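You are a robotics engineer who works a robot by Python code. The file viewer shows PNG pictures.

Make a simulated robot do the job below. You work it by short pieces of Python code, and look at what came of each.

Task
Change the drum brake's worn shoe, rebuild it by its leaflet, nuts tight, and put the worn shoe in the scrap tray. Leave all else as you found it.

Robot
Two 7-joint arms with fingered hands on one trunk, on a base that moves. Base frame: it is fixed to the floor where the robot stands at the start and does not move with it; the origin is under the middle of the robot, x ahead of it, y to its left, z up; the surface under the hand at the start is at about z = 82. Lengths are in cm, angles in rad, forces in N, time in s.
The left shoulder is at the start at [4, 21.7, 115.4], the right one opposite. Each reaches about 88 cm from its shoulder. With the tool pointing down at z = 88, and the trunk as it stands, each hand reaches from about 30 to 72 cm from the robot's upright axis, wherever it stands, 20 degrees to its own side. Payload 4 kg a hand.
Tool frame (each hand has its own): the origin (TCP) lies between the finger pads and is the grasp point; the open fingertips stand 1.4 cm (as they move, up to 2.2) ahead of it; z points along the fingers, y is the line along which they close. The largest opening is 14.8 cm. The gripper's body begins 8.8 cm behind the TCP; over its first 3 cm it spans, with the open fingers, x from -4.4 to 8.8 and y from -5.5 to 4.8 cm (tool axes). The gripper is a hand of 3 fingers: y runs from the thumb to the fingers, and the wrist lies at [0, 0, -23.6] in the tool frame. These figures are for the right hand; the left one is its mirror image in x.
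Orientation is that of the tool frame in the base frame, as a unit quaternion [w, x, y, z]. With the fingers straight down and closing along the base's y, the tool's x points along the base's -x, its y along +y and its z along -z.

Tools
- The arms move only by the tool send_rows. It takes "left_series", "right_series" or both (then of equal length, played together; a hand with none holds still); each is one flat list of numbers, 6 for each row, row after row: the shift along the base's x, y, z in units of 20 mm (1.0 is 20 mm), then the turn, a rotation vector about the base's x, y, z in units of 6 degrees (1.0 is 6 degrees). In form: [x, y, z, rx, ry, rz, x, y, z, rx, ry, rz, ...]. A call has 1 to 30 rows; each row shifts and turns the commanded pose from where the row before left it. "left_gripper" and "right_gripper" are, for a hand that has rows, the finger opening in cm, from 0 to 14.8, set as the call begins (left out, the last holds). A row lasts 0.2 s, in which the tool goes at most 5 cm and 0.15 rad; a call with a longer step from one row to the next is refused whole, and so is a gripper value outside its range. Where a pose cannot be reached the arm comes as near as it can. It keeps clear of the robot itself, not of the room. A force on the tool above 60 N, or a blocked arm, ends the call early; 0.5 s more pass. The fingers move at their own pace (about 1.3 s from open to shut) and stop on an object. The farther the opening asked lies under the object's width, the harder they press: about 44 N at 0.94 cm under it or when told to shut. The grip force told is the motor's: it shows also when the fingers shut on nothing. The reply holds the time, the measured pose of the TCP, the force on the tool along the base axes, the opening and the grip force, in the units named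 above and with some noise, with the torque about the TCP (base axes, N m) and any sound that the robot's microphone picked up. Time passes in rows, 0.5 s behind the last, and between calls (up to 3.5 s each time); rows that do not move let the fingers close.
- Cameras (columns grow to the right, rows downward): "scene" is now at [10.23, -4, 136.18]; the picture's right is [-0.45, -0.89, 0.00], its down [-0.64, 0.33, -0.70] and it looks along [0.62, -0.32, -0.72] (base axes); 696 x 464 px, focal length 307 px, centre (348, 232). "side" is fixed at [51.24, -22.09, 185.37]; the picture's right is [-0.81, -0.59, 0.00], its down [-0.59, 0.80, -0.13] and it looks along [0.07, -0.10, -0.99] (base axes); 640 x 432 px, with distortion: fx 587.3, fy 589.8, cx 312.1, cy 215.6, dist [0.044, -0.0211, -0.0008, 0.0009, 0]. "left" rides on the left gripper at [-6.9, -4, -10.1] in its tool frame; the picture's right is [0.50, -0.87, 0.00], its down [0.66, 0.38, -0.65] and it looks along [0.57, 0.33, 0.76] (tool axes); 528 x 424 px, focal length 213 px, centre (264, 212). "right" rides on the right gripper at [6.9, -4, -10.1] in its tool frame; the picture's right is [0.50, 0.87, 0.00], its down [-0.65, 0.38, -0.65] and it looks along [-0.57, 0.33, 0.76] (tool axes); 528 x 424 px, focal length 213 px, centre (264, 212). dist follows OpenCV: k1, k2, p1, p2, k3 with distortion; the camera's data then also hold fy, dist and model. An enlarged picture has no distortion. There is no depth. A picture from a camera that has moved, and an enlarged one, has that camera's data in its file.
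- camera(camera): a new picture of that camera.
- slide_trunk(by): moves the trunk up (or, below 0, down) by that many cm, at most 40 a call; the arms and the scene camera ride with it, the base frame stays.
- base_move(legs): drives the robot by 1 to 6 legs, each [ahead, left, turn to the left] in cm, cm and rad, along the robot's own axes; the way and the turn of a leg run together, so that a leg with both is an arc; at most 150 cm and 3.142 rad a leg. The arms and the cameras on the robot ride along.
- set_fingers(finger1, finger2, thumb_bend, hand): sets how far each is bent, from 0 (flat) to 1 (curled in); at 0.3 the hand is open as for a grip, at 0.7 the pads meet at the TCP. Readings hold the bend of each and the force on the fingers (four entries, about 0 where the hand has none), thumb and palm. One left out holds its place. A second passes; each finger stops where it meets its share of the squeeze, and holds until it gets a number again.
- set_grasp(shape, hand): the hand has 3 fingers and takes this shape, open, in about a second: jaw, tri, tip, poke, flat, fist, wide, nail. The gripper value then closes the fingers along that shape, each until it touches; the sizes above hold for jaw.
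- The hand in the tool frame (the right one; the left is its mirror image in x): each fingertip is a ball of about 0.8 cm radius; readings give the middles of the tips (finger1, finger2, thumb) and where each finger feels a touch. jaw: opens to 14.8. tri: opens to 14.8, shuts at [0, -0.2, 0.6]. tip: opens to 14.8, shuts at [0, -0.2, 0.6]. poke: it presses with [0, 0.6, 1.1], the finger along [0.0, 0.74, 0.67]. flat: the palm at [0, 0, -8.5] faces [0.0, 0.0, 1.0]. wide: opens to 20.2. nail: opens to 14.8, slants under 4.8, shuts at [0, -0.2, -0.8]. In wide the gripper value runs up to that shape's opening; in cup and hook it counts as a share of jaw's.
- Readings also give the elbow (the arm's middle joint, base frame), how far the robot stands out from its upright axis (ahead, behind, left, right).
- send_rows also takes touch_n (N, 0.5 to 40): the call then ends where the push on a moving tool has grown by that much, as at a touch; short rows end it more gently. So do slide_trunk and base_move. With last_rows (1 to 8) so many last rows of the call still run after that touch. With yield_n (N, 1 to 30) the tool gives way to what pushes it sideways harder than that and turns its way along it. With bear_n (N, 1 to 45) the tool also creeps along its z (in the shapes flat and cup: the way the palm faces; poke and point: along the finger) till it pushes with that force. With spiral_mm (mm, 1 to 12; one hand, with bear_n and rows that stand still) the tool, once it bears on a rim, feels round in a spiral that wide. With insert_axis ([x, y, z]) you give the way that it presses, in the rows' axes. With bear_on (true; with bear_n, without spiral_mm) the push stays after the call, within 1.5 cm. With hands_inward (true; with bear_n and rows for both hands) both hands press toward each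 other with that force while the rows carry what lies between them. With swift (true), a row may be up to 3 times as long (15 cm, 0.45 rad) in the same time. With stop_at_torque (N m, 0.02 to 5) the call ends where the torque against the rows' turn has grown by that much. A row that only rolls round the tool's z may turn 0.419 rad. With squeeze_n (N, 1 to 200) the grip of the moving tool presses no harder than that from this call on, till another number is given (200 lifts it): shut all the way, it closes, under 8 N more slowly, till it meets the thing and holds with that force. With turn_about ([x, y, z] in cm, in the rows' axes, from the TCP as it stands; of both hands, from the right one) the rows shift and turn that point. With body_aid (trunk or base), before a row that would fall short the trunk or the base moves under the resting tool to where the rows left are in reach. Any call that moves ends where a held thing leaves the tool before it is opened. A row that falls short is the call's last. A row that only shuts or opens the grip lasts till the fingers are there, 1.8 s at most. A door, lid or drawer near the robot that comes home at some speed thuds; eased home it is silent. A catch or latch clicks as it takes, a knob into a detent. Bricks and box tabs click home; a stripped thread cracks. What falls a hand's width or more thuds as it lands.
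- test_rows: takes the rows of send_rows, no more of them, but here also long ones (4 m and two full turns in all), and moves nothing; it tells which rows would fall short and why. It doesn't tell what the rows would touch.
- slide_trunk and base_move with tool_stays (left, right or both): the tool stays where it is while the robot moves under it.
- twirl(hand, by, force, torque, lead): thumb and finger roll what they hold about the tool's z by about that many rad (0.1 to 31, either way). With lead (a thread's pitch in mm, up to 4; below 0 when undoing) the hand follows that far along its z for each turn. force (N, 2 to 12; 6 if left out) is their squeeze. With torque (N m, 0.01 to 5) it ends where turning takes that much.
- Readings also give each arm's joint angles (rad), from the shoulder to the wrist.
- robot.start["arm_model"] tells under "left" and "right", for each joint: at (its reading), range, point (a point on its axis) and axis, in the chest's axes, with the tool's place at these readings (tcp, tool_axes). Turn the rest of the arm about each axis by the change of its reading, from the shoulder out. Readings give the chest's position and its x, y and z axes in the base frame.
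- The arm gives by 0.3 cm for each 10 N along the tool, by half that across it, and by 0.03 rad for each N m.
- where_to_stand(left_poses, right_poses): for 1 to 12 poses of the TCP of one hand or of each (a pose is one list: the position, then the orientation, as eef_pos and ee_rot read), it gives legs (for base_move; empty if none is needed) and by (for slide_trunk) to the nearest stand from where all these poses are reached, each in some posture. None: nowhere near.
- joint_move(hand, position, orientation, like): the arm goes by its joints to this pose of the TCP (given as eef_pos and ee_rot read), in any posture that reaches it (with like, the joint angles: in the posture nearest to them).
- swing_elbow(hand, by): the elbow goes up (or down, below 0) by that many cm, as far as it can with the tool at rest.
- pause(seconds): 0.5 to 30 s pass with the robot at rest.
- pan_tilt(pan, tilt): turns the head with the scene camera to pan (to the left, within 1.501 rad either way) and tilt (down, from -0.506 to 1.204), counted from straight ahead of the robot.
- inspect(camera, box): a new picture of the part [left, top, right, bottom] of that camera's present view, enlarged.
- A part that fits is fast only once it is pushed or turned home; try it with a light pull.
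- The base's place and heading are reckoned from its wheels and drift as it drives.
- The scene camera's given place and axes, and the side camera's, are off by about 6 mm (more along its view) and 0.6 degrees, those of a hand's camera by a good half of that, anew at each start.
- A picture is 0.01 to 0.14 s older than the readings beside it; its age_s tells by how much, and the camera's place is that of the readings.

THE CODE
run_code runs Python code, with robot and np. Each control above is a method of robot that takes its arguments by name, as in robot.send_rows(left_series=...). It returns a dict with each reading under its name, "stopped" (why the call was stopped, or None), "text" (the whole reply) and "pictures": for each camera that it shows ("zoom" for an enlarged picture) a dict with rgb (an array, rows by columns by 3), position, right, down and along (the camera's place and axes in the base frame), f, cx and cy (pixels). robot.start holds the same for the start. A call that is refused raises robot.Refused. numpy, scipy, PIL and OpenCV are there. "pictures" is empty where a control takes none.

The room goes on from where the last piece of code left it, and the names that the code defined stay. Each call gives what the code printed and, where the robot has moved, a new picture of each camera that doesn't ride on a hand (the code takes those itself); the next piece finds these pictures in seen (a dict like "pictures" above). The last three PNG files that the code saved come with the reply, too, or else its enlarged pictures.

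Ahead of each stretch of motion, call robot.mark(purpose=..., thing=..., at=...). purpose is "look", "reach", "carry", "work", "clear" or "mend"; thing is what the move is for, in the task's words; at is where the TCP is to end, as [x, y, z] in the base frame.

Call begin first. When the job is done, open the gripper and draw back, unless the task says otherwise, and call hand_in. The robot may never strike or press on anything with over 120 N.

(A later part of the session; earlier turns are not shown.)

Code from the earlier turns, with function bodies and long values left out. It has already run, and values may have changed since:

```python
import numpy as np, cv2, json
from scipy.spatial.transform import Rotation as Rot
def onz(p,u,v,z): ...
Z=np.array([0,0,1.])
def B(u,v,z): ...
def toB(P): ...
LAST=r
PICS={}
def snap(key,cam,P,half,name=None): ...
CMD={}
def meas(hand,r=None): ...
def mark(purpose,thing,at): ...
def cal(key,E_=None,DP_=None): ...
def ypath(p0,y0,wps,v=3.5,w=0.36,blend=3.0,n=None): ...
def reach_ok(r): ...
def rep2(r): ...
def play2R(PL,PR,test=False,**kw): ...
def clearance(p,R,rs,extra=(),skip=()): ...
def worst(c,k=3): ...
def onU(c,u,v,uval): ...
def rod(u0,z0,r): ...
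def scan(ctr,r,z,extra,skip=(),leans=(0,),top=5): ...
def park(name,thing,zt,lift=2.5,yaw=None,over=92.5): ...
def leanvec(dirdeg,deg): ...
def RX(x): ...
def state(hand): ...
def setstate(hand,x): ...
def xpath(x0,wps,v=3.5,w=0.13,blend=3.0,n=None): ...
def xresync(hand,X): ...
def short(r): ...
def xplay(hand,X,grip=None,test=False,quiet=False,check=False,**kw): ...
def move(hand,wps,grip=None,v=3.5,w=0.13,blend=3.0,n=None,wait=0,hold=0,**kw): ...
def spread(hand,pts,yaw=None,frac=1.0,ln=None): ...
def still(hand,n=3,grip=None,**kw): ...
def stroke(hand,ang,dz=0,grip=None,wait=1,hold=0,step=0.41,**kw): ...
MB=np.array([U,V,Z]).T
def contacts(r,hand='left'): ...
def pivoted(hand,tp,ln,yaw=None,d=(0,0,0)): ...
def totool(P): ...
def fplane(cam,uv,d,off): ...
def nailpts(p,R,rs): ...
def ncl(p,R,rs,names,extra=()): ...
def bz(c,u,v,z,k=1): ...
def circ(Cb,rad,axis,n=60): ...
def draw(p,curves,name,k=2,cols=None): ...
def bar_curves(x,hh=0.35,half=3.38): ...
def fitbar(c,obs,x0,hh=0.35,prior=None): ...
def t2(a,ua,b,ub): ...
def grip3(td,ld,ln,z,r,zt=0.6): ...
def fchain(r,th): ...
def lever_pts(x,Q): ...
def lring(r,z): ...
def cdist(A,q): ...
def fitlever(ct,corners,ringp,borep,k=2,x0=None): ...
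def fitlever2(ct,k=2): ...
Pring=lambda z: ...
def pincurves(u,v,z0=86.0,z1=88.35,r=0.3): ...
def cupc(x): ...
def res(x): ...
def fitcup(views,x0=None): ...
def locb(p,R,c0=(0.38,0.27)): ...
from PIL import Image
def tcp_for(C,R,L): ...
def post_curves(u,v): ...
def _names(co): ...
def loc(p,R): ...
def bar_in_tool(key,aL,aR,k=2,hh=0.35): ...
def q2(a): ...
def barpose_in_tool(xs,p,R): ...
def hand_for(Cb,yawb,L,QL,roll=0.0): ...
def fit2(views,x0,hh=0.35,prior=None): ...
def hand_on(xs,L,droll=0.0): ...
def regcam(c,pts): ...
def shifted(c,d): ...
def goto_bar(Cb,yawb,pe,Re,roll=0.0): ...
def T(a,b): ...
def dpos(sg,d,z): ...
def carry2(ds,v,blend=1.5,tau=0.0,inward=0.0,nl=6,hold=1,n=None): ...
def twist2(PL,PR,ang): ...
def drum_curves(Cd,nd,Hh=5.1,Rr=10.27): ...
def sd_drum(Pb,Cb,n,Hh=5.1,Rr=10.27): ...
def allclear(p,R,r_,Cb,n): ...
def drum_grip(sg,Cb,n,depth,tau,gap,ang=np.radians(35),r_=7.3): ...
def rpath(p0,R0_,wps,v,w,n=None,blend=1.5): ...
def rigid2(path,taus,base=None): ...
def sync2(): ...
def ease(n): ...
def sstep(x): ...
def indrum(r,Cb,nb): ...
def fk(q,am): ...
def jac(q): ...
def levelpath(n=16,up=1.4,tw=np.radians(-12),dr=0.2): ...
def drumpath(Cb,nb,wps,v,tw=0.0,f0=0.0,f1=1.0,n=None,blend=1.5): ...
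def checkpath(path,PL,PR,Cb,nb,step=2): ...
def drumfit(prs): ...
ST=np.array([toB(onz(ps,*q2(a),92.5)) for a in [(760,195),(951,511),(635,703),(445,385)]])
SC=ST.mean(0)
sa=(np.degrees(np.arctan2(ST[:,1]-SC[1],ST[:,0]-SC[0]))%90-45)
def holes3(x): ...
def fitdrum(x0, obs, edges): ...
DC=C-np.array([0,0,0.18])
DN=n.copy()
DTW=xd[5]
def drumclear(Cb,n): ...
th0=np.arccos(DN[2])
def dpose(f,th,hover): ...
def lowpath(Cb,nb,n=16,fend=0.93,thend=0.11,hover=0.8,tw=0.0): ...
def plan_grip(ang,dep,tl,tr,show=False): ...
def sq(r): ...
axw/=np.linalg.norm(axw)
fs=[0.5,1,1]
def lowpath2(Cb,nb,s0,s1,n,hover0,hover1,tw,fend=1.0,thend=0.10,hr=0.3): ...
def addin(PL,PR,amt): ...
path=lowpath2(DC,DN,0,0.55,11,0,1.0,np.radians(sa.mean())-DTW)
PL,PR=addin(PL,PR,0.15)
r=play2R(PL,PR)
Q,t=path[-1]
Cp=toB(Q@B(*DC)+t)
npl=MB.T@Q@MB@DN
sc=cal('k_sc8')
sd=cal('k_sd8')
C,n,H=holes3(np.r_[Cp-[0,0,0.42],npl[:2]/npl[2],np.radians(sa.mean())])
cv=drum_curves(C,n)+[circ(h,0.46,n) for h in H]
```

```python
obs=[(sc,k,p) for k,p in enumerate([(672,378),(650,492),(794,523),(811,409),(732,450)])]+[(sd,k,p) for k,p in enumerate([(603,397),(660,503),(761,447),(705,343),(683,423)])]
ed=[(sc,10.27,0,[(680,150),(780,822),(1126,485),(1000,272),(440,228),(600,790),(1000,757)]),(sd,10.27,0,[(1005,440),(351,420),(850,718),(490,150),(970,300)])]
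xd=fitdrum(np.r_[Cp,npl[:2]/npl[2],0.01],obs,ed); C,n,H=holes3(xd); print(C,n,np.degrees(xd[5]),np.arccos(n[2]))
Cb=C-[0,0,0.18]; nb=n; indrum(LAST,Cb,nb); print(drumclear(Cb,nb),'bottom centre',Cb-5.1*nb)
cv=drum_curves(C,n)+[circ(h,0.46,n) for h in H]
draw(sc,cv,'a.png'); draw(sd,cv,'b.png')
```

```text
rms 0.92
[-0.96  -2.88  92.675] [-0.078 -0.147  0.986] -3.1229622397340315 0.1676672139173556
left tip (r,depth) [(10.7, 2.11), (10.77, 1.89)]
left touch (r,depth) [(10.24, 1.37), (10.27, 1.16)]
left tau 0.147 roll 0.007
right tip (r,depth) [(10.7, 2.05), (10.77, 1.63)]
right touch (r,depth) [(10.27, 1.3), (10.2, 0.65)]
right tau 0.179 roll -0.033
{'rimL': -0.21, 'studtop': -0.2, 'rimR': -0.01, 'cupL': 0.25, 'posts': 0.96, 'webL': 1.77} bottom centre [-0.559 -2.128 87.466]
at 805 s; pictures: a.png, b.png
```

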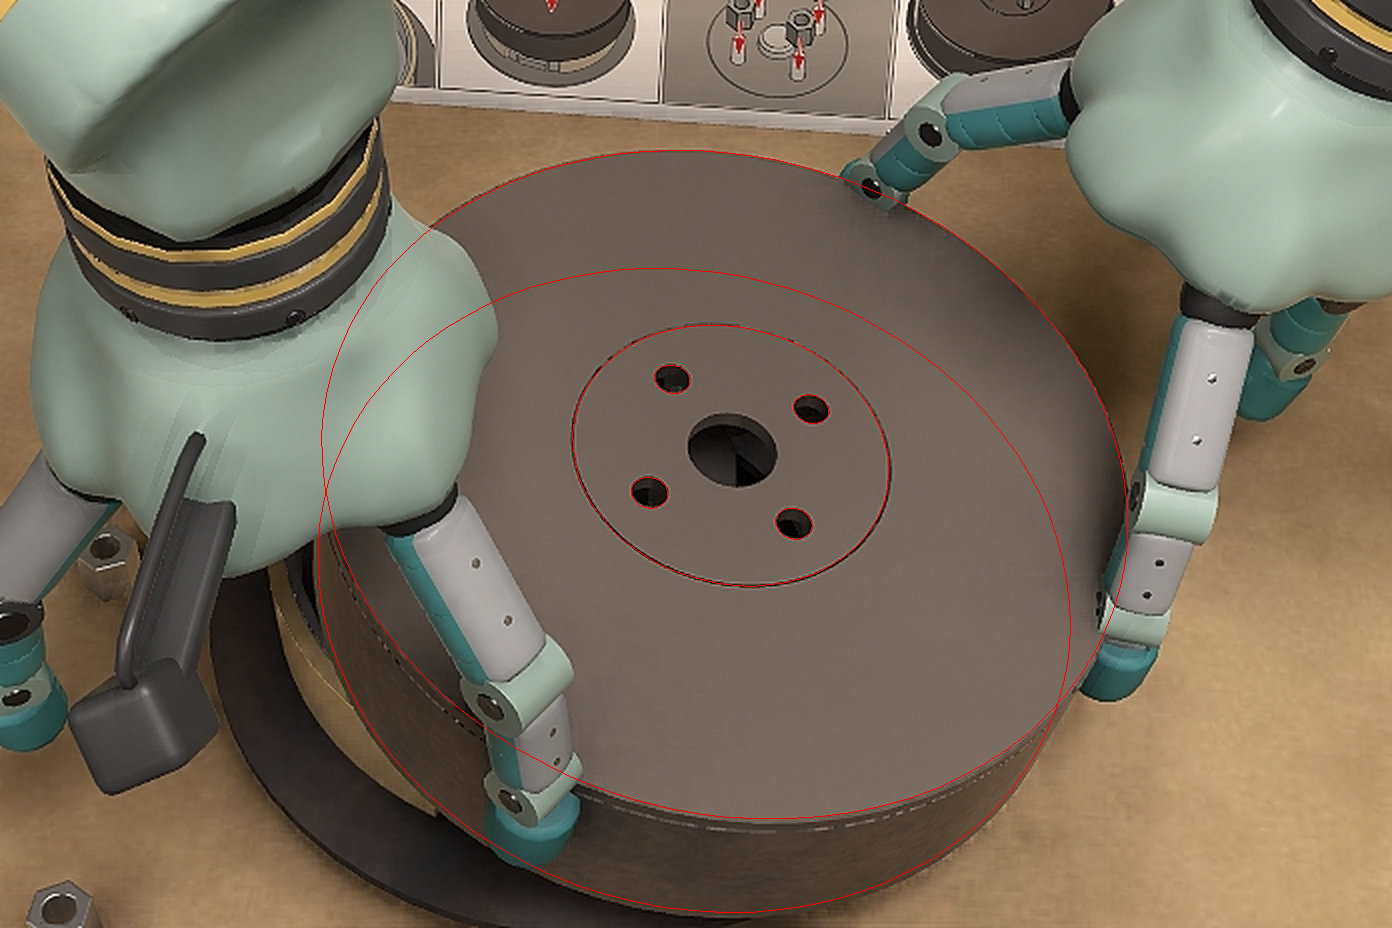

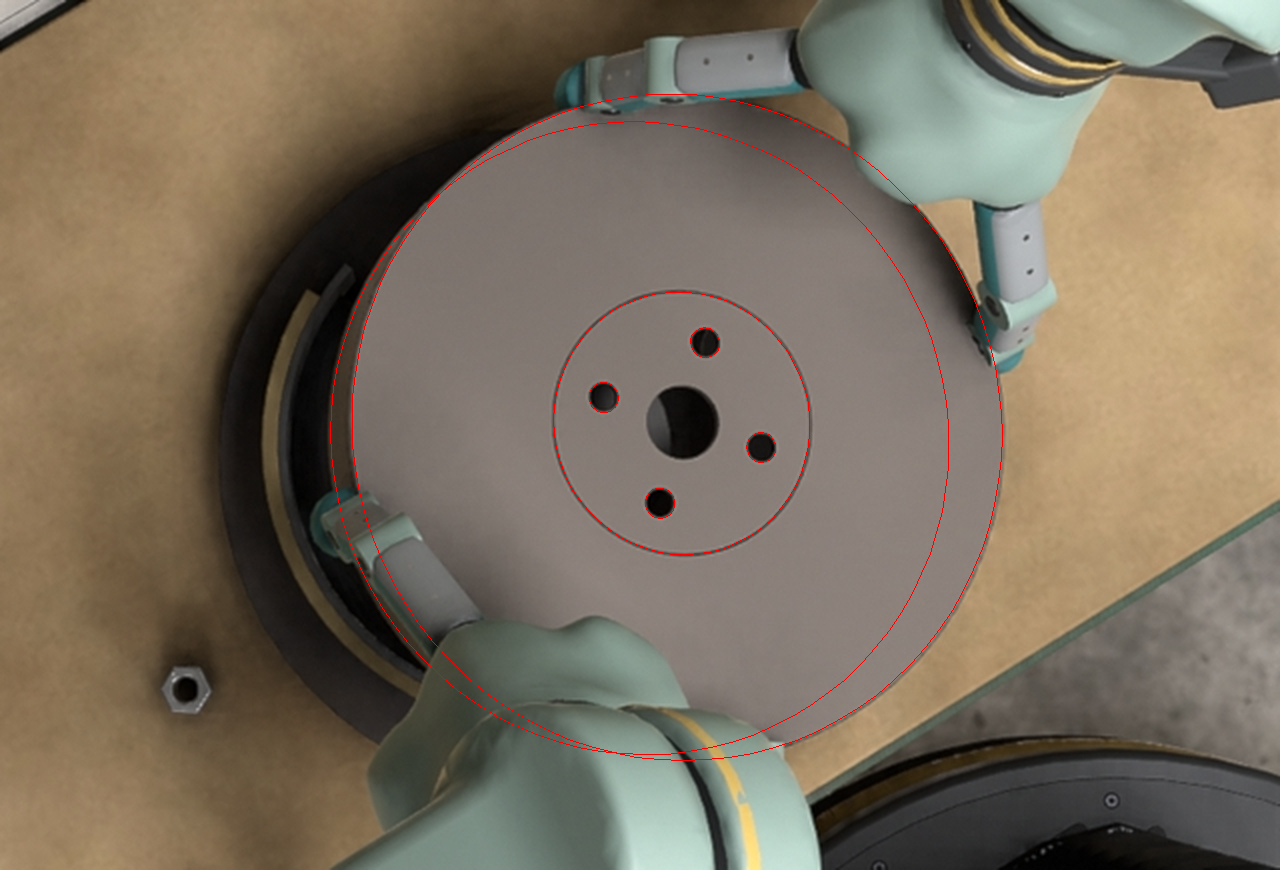

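```python
sync2()
def gopath(Cb,nb,bend,thend,hover,tw,n,hr=0.25,t0=0.1):
    C0=B(*Cb); n0=MB@nb; b0=Cb-5.1*nb; th_=np.arccos(nb[2]); hd_=-nb[:2]/np.linalg.norm(nb[:2]); path=[]
    gap=lambda c,nn,th: min(-(np.r_[s[:2],92.35]-c)@nn-0.5-0.3*np.sin(th) for s in ST)
    g0=gap(Cb,nb,th_)
    for e in ease(n):
        f=max(0,(e-t0)/(1-t0)); th=th_+(thend-th_)*e*e; nn=np.r_[-hd_*np.sin(th),np.cos(th)]
        c=np.r_[b0[:2]+(np.array(bend)-b0[:2])*f,0]+5.1*nn; c[2]+=(g0+(hover-g0)*min(1,e/hr)-gap(c,nn,th))/nn[2]
        Q=Rot.from_rotvec(MB@nn*tw*e).as_matrix()@Rot.align_vectors([MB@nn],[n0])[0].as_matrix(); path.append((Q,B(*c)-Q@C0))
    return path
path=gopath(Cb,nb,SC[:2]-np.array([0.07,0.18]),0.09,0.55,np.radians(sa.mean())-xd[5],10)
PL,PR=rigid2(path,[(0.02*min(1,(i+1)/5),0) for i in range(len(path))]); PL,PR=addin(PL,PR,0.2)
for Q,t in path[::2]+path[-1:]: c=toB(Q@B(*Cb)+t); print(c,drumclear(c,MB.T@Q@MB@nb))
checkpath(path,PL,PR,Cb,nb,3); assert reach_ok(play2R(PL,PR,test=True))
mark('carry','drum',PL[-1][0])
r=play2R(PL,PR); sq(r); rep2(r); print('plan',toB(PL[-1][0]),toB(PR[-1][0]))
Q,t=path[-1]; Cp=toB(Q@B(*Cb)+t); npl=MB.T@Q@MB@nb; print(Cp,npl); indrum(r,Cp,npl)
snap('k_sc9','scene',B(0,0,93),95); snap('k_sd9','side',B(0,0,93),125)
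sc=cal('k_sc9'); sd=cal('k_sd9'); C,n,H=holes3(np.r_[Cp+[0,0,0.18],npl[:2]/npl[2],np.radians(sa.mean())]); cv=drum_curves(C,n)+[circ(h,0.46,n) for h in H]
draw(sc,cv,'a.png'); draw(sd,cv,'b.png')
```

```text
[-0.959 -2.878 92.659] {'rimL': -0.1, 'studtop': -0.03, 'rimR': 0.11, 'cupL': 0.41, 'posts': 1.12, 'webL': 1.92}
[-0.767 -2.373 93.344] {'rimL': 0.43, 'studtop': 0.55, 'rimR': 0.66, 'cupL': 1.04, 'posts': 1.81, 'webL': 2.5}
[-0.479 -1.629 93.465] {'rimL': 0.52, 'studtop': 0.55, 'rimR': 0.67, 'cupL': 1.12, 'posts': 2.04, 'webR': 2.48}
[-0.17  -0.846 93.557] {'studtop': 0.55, 'rimL': 0.59, 'rimR': 0.62, 'cupL': 1.43, 'webR': 2.27, 'posts': 2.35}
[ 0.11  -0.148 93.593] {'rimR': 0.49, 'studtop': 0.55, 'rimL': 0.61, 'cupL': 1.85, 'webR': 2.03, 'cupR': 2.32}
[ 0.169 -0.    93.594] {'rimR': 0.44, 'studtop': 0.55, 'rimL': 0.6, 'cupL': 1.94, 'webR': 2.0, 'cupR': 2.2}
0 [-0.959 -2.878 92.659] 6.28 ('flange', 2.43, 1) | 3.21 ('rimR', 2.36, 1) 14.07 4.82
3 [-0.625 -2.006 93.407] 7.03 ('rimL', 2.86, 0) | 4.1 ('rimR', 2.02, 1) 15.27 4.86
6 [-0.17  -0.846 93.557] 6.79 ('rimL', 2.6, 0) | 4.56 ('rimR', 1.74, 1) 16.63 5.61
9 [ 0.169 -0.    93.594] 6.48 ('rimL', 2.53, 0) | 4.91 ('rimR', 1.92, 1) 17.62 6.54
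9 [ 0.169 -0.    93.594] 6.48 ('rimL', 2.53, 0) | 4.91 ('rimR', 1.92, 1) 17.62 6.54
10 every row is in reach
t 807.3 squeeze 31.7 33.3 sum(bench) [  0.7  -0.3 -26.1] N [26.5, 25.5] [26.1, 26.4] sep 20.51 
left B [-5.055  9.17  91.95 ] yaw -2.99 tilt [ 0.102 -0.106] F(t,a,z) [  3.496  32.023 -11.8  ] T [0.09, -0.05, 0.02] ff [26.5, 25.5] tips [[-7.11, 2.28, 0.51], [7.06, 2.41, 0.47]] touch z [-0.16, -0.26]
right B [ 5.557 -8.361 91.12 ] yaw 0.123 tilt [0.073 0.238] F(t,a,z) [ -3.12  -32.621 -14.3  ] T [0.0, 0.07, 0.0] ff [26.1, 26.4] tips [[7.36, 1.94, 0.41], [-7.34, 2.34, 0.43]] touch z [-0.37, -0.28]
807.3 None []
plan [-5.059  9.231 92.142] [ 5.373 -8.347 91.325]
[ 0.169 -0.    93.594] [-0.042 -0.079  0.996]
left tip (r,depth) [(10.74, 2.32), (10.74, 2.15)]
left touch (r,depth) [(10.18, 1.57), (10.26, 1.35)]
left tau 0.167 roll 0.008
right tip (r,depth) [(10.63, 2.3), (10.9, 1.82)]
right touch (r,depth) [(10.18, 1.43), (10.3, 1.04)]
right tau 0.18 roll -0.029
at 807 s; pictures: scene, side, a.png, b.png
```

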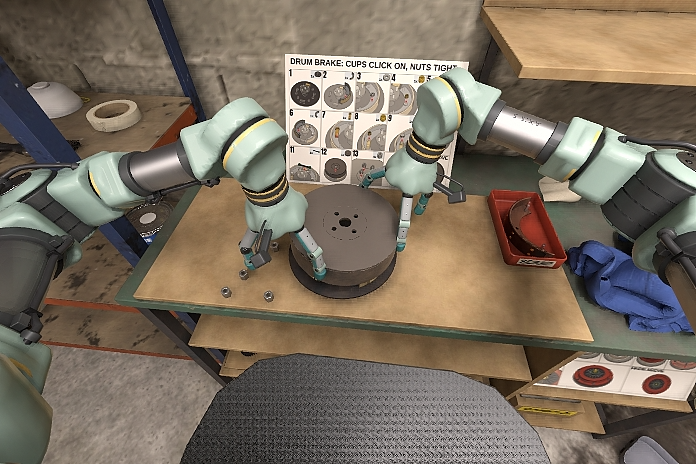

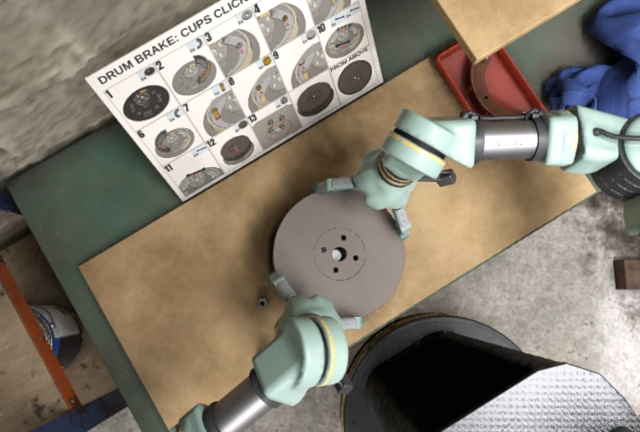

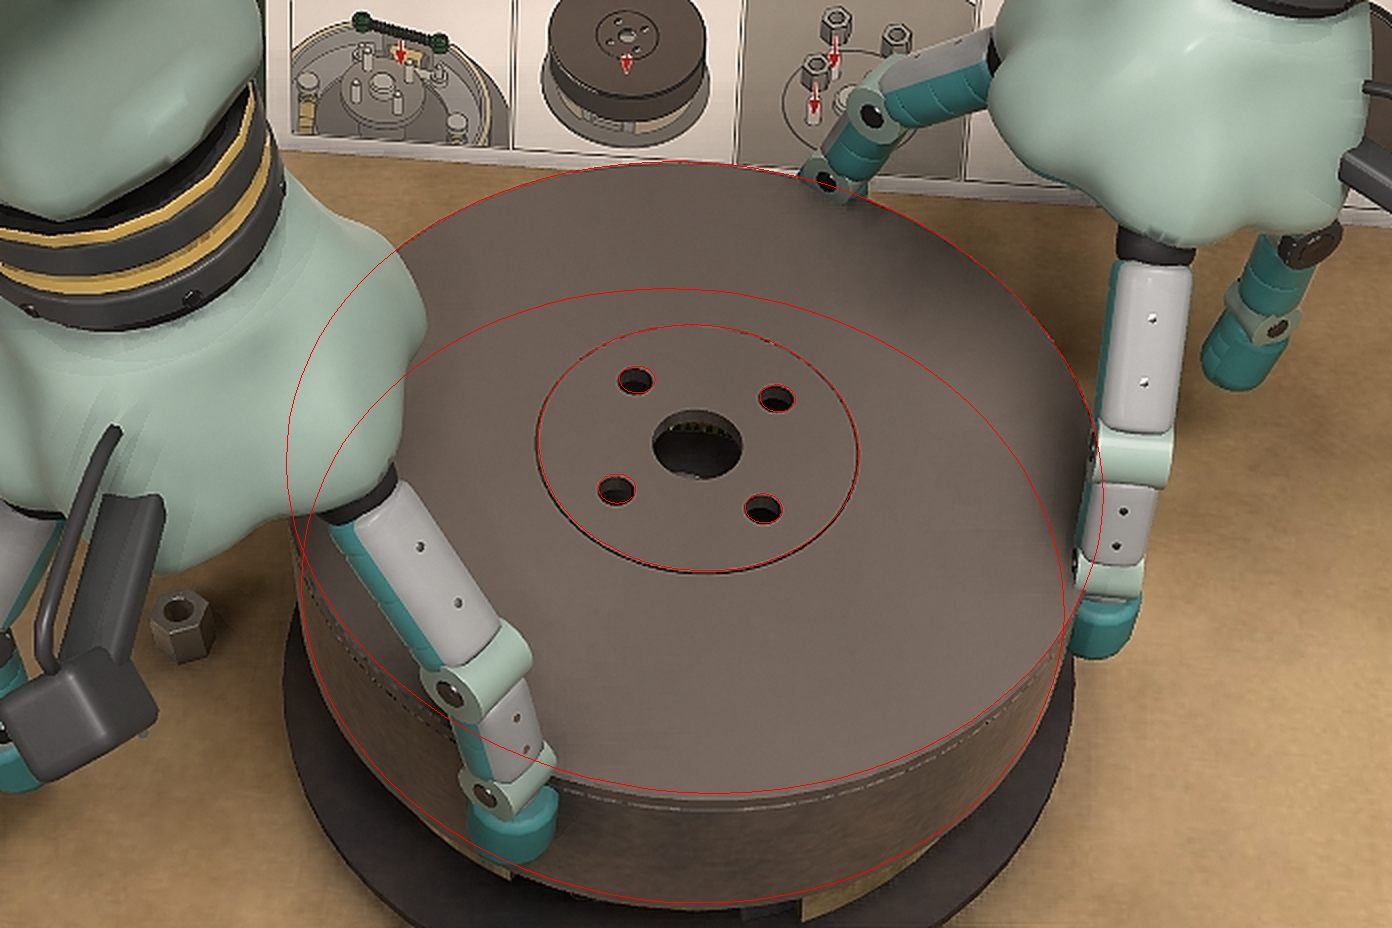

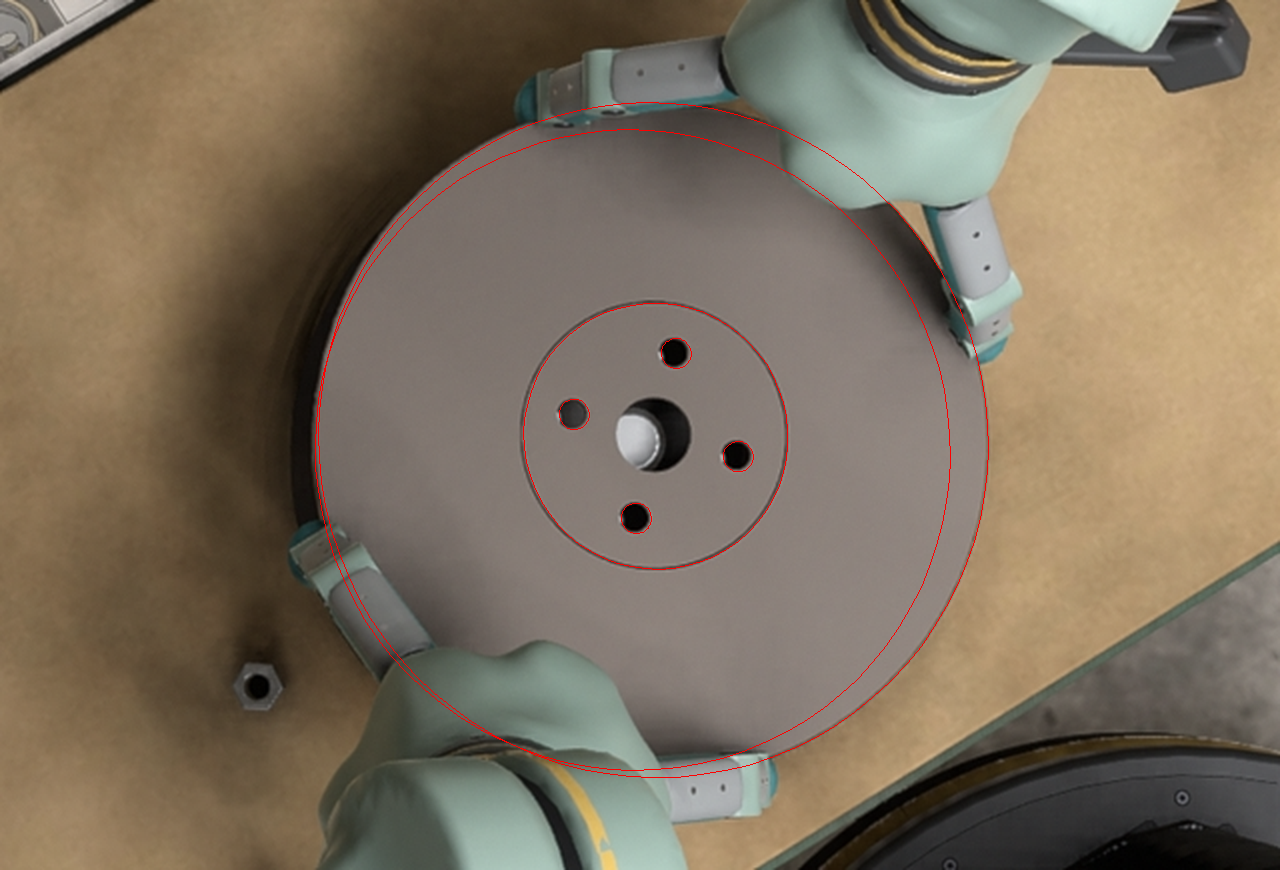

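```python
snap('k_sdA','side',B(0.3,0.3,93.5),36); snap('k_scA','scene',B(0.2,0,93.7),32)
sd=cal('k_sdA'); sc=cal('k_scA')
cv=[circ(h,0.46,n) for h in H]+[circ((u,v,92.5),0.3,(0,0,1)) for u,v,_ in ST]+[circ((SC[0],SC[1],91.38),0.87,(0,0,1)),circ((SC[0],SC[1],91.15),1.1,(0,0,1))]
draw(sd,cv,'a.png',cols=[(255,0,0)]*4+[(0,255,0)]*6); draw(sc,cv[:4],'b.png')
Image.fromarray(PICS['k_sdA']['rgb']).resize((1280,PICS['k_sdA']['rgb'].shape[0]*2),Image.LANCZOS).save('c.png')
```

```text
at 807 s; pictures: a.png, b.png, c.png
```

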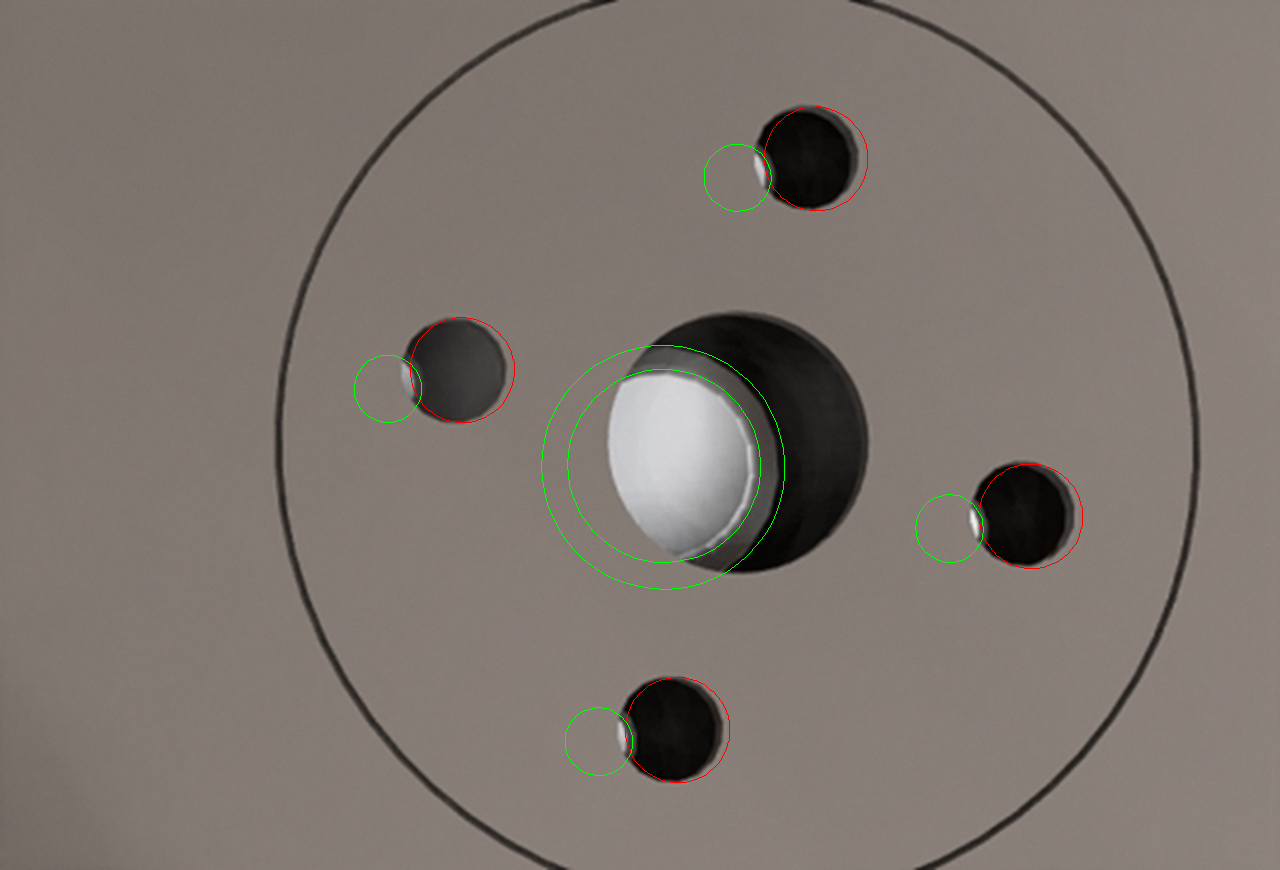

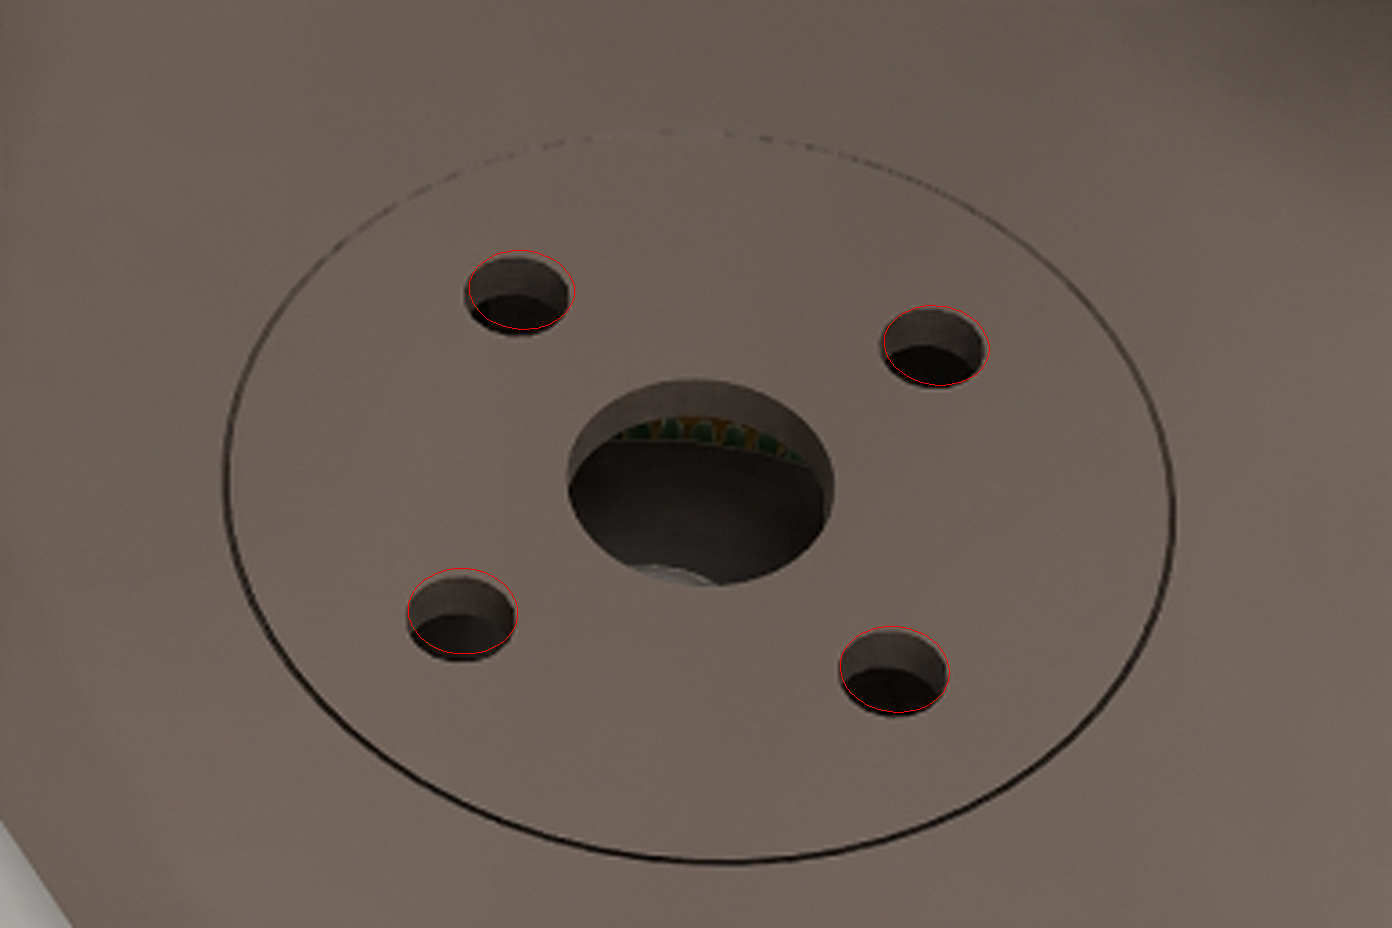

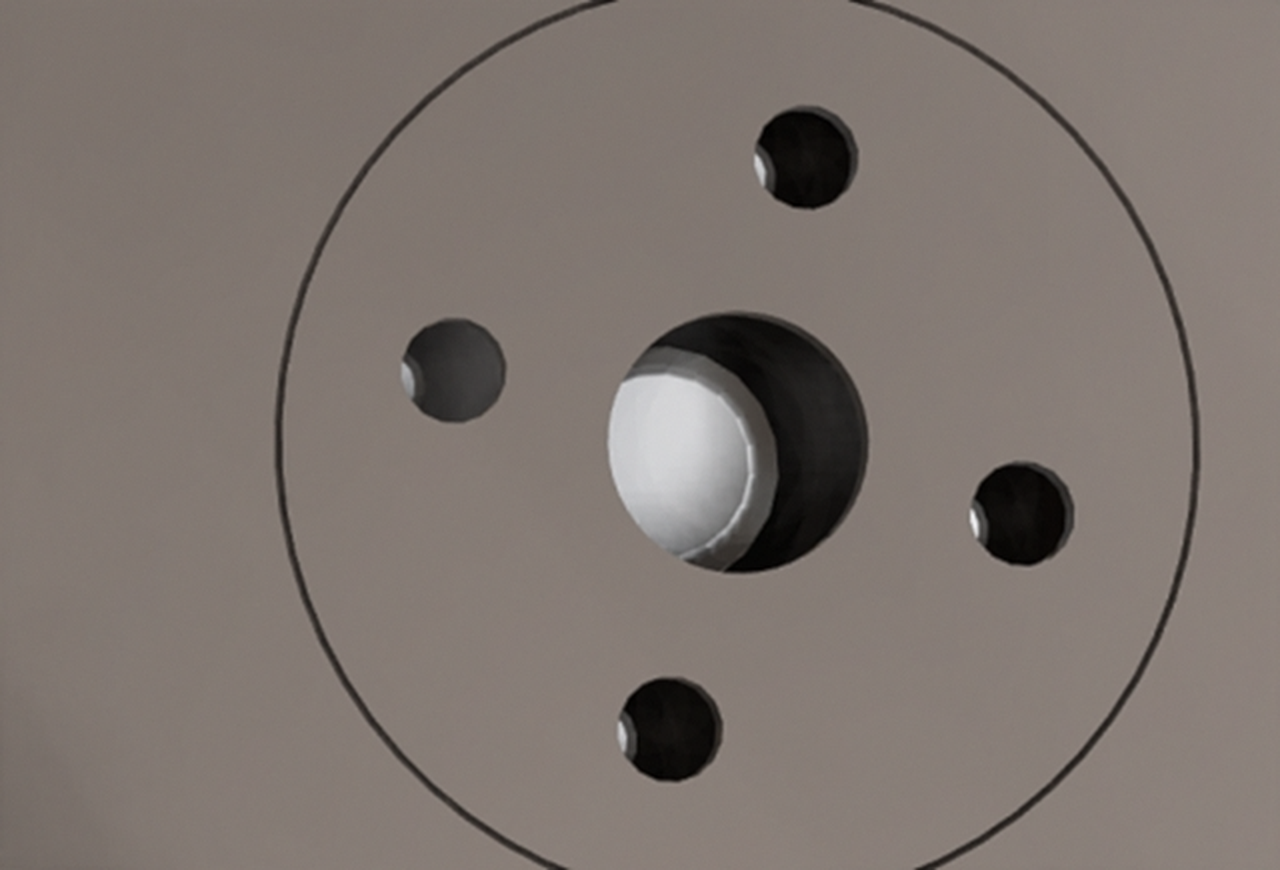

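```python
obs=[(sc,k,p) for k,p in enumerate([(517,297),(461,618),(893,674),(932,347),(701,482)])]+[(sd,k,p) for k,p in enumerate([(454,370),(670,729),(1022,513),(806,157),(738,442)])]
ed=[(sc,4.07,0,[(226,470),(1174,510),(720,862),(690,129)]),(sd,4.07,0,[(277,440),(1198,445),(600,2),(870,3)])]
xd=fitdrum(np.r_[Cp,npl[:2]/npl[2],0.01],obs,ed); C,n,H=holes3(xd); print(C,n,np.degrees(xd[5]))
hub=toB(onz(sd,*q2((659,468)),91.38)); print('hub',hub,SC)
SC2=(SC[:2]+hub[:2])/2+0.25*(hub[:2]-SC[:2])
Cb=C-[0,0,0.18]; nb=n; sync2()
path=drumpath(Cb,nb,[(SC2[0],SC2[1],93.25)],v=0.2,tw=np.radians(sa.mean())-xd[5],f0=0,f1=1,n=6)
# level at the same pace as the shift, so that the skirt stays clear of the lining
C0=B(*Cb); rv_=Rot.align_vectors([Z],[MB@nb])[0].as_rotvec(); path=[]
for e in ease(6):
    Q=Rot.from_rotvec([0,0,(np.radians(sa.mean())-xd[5])*e]).as_matrix()@Rot.from_rotvec(rv_*e).as_matrix(); path.append((Q,C0+(B(SC2[0],SC2[1],93.3)-C0)*e-Q@C0))
PL,PR=rigid2(path,[(0,0)]*len(path)); PL,PR=addin(PL,PR,0.06)
for Q,t in path: c=toB(Q@B(*Cb)+t); print(c,drumclear(c,MB.T@Q@MB@nb))
mark('carry','drum',PL[-1][0])
r=play2R(PL,PR); sq(r)
snap('k_sdB','side',B(0.4,0.5,93.3),36); snap('k_scB','scene',B(0.4,0.5,93.5),32)
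sd=cal('k_sdB'); sc=cal('k_scB'); C,n,H=holes3(np.r_[SC2,93.48,0,0,np.radians(sa.mean())])
cv=[circ(h,0.46,n) for h in H]+[circ(C,4.07,n)]
draw(sd,cv,'a.png'); draw(sc,cv,'b.png')
```

```text
rms 0.78
[ 0.227  0.043 93.638] [-0.049 -0.073  0.996] -0.20531198676294238
hub [ 0.462  0.635 91.38 ] [ 0.455  0.584 92.5  ]
[ 0.252  0.104 93.442] {'rimR': 0.35, 'studtop': 0.41, 'rimL': 0.48, 'webR': 1.91, 'cupL': 1.91, 'anchor': 2.14}
[ 0.295  0.212 93.412] {'rimR': 0.35, 'studtop': 0.41, 'rimL': 0.49, 'cupL': 1.94, 'webR': 1.99, 'cupR': 2.14}
[ 0.349  0.346 93.376] {'rimR': 0.35, 'studtop': 0.42, 'rimL': 0.52, 'cupL': 1.98, 'cupR': 2.1, 'webR': 2.11}
[ 0.404  0.481 93.339] {'rimR': 0.34, 'studtop': 0.43, 'rimL': 0.54, 'cupL': 2.04, 'cupR': 2.06, 'webR': 2.23}
[ 0.442  0.575 93.313] {'rimR': 0.33, 'studtop': 0.44, 'rimL': 0.55, 'cupR': 2.03, 'cupL': 2.07, 'wcyl': 2.21}
[ 0.461  0.622 93.3  ] {'rimR': 0.32, 'studtop': 0.45, 'rimL': 0.56, 'cupR': 2.01, 'cupL': 2.09, 'wcyl': 2.17}
t 809.2 squeeze 33.2 33.0 sum(bench) [ -1.4  -0.8 -27.8] N [26.0, 25.9] [26.0, 26.2] sep 20.42
at 809 s; pictures: scene, side, a.png, b.png
```

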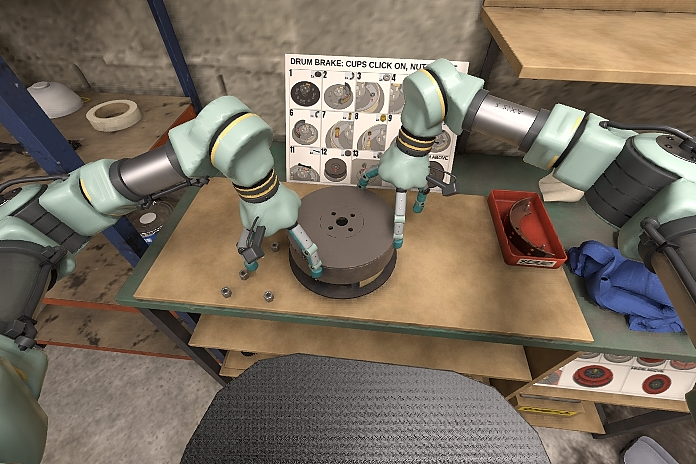

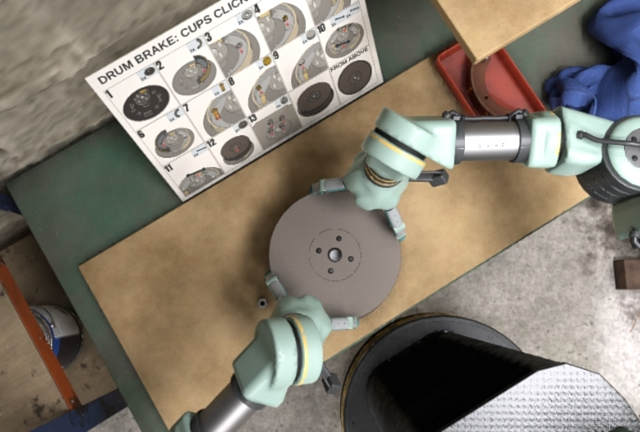

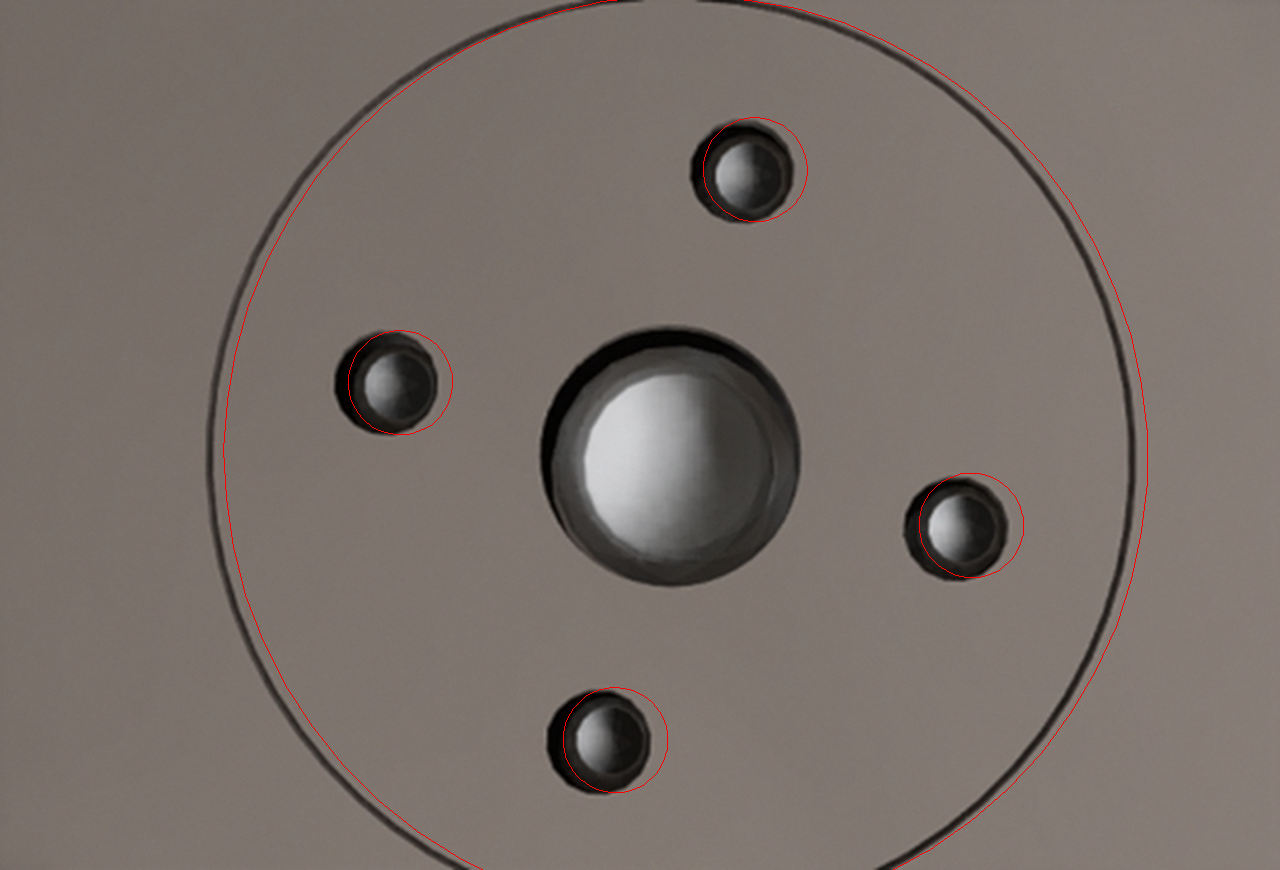

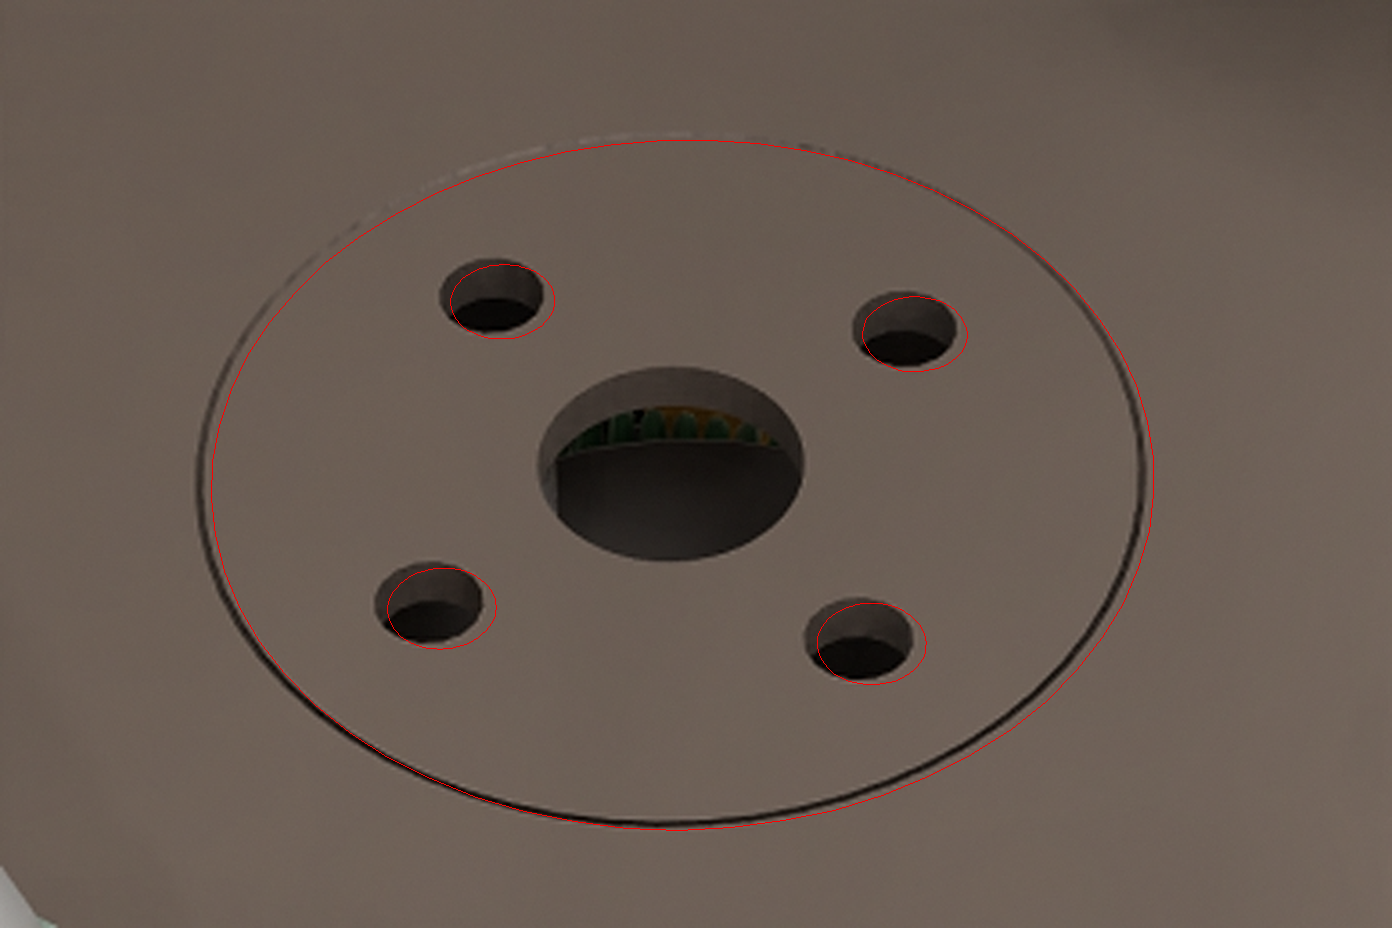

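```python
dd=onz(sd,*q2((685,454)),93.5)-onz(sd,*q2((670.5,456)),93.5); print(MB.T@dd)
sync2()
X=ypath(np.zeros(3),0,[(dd+[0,0,-0.2],None),(dd+[0,0,-3.2],None)],v=[0.12,0.3],blend=0.05)
PL=[(CMD['left'][0]+x[:3],CMD['left'][1]) for x in X]; PR=[(CMD['right'][0]+x[:3],CMD['right'][1]) for x in X]
p,R=PL[-1]; th=toB(p+R@np.array(LAST['left_fingertips'][2])); print(len(X),'thumb ends at',th)
z0=[CMD[h][0][2] for h in ('left','right')]
mark('carry','drum',PL[-1][0])
r=play2R(PL,PR,touch_n=10); sq(r); rep2(r)
print('sank',z0[0]-r['left_eef_pos'][2],z0[1]-r['right_eef_pos'][2])
snap('k_sdC','side',B(0.4,0.5,91),36); snap('k_scC','scene',B(0.4,0.5,91),32)
sd=cal('k_sdC'); sc=cal('k_scC'); C,n,H=holes3(np.r_[SC2,90.81,0,0,np.radians(sa.mean())])
cv=[circ(h,0.46,n) for h in H]+[circ(C,4.07,n)]
draw(sd,cv,'a.png'); draw(sc,cv,'b.png')
```

```text
[-0.052 -0.118  0.   ]
14 thumb ends at [-8.507 15.657 86.328]
STOPPED stopped in row 9 (left hand): the force on the tool changed by as much as was asked; the commanded pose now lies on the row's line, as far along as the tool got
t 811.5 squeeze 25.0 23.8 sum(bench) [  3.1   2.8 -28.2] N [19.5, 19.7] [19.3, 19.8] sep 22.36 stopped in row 9 (left hand): the force on the tool changed by as much as was asked; the commanded pose now lies on the row's line, as far along as the tool got
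left B [-5.3   10.355 89.65 ] yaw -2.975 tilt [ 0.046 -0.144] F(t,a,z) [  3.848  24.559 -14.3  ] T [0.47, 0.02, 0.02] ff [19.5, 19.7] tips [[-6.78, 2.8, 0.59], [6.7, 2.99, 0.52]] touch z [0.52, 0.45]
right B [ 6.363 -8.724 90.03 ] yaw 0.114 tilt [0.031 0.176] F(t,a,z) [  0.265 -24.059 -13.9  ] T [-0.47, -0.01, -0.01] ff [19.3, 19.8] tips [[7.2, 2.68, 0.5], [-6.76, 3.28, 0.57]] touch z [0.45, 0.54]
811.5 stopped in row 9 (left hand): the force on the tool changed by as much as was asked; the commanded pose now lies on the row's line, as far along as the tool got []
sank 1.6499999999999915 1.4200000000000017
at 811 s; pictures: scene, side, a.png, b.png
```

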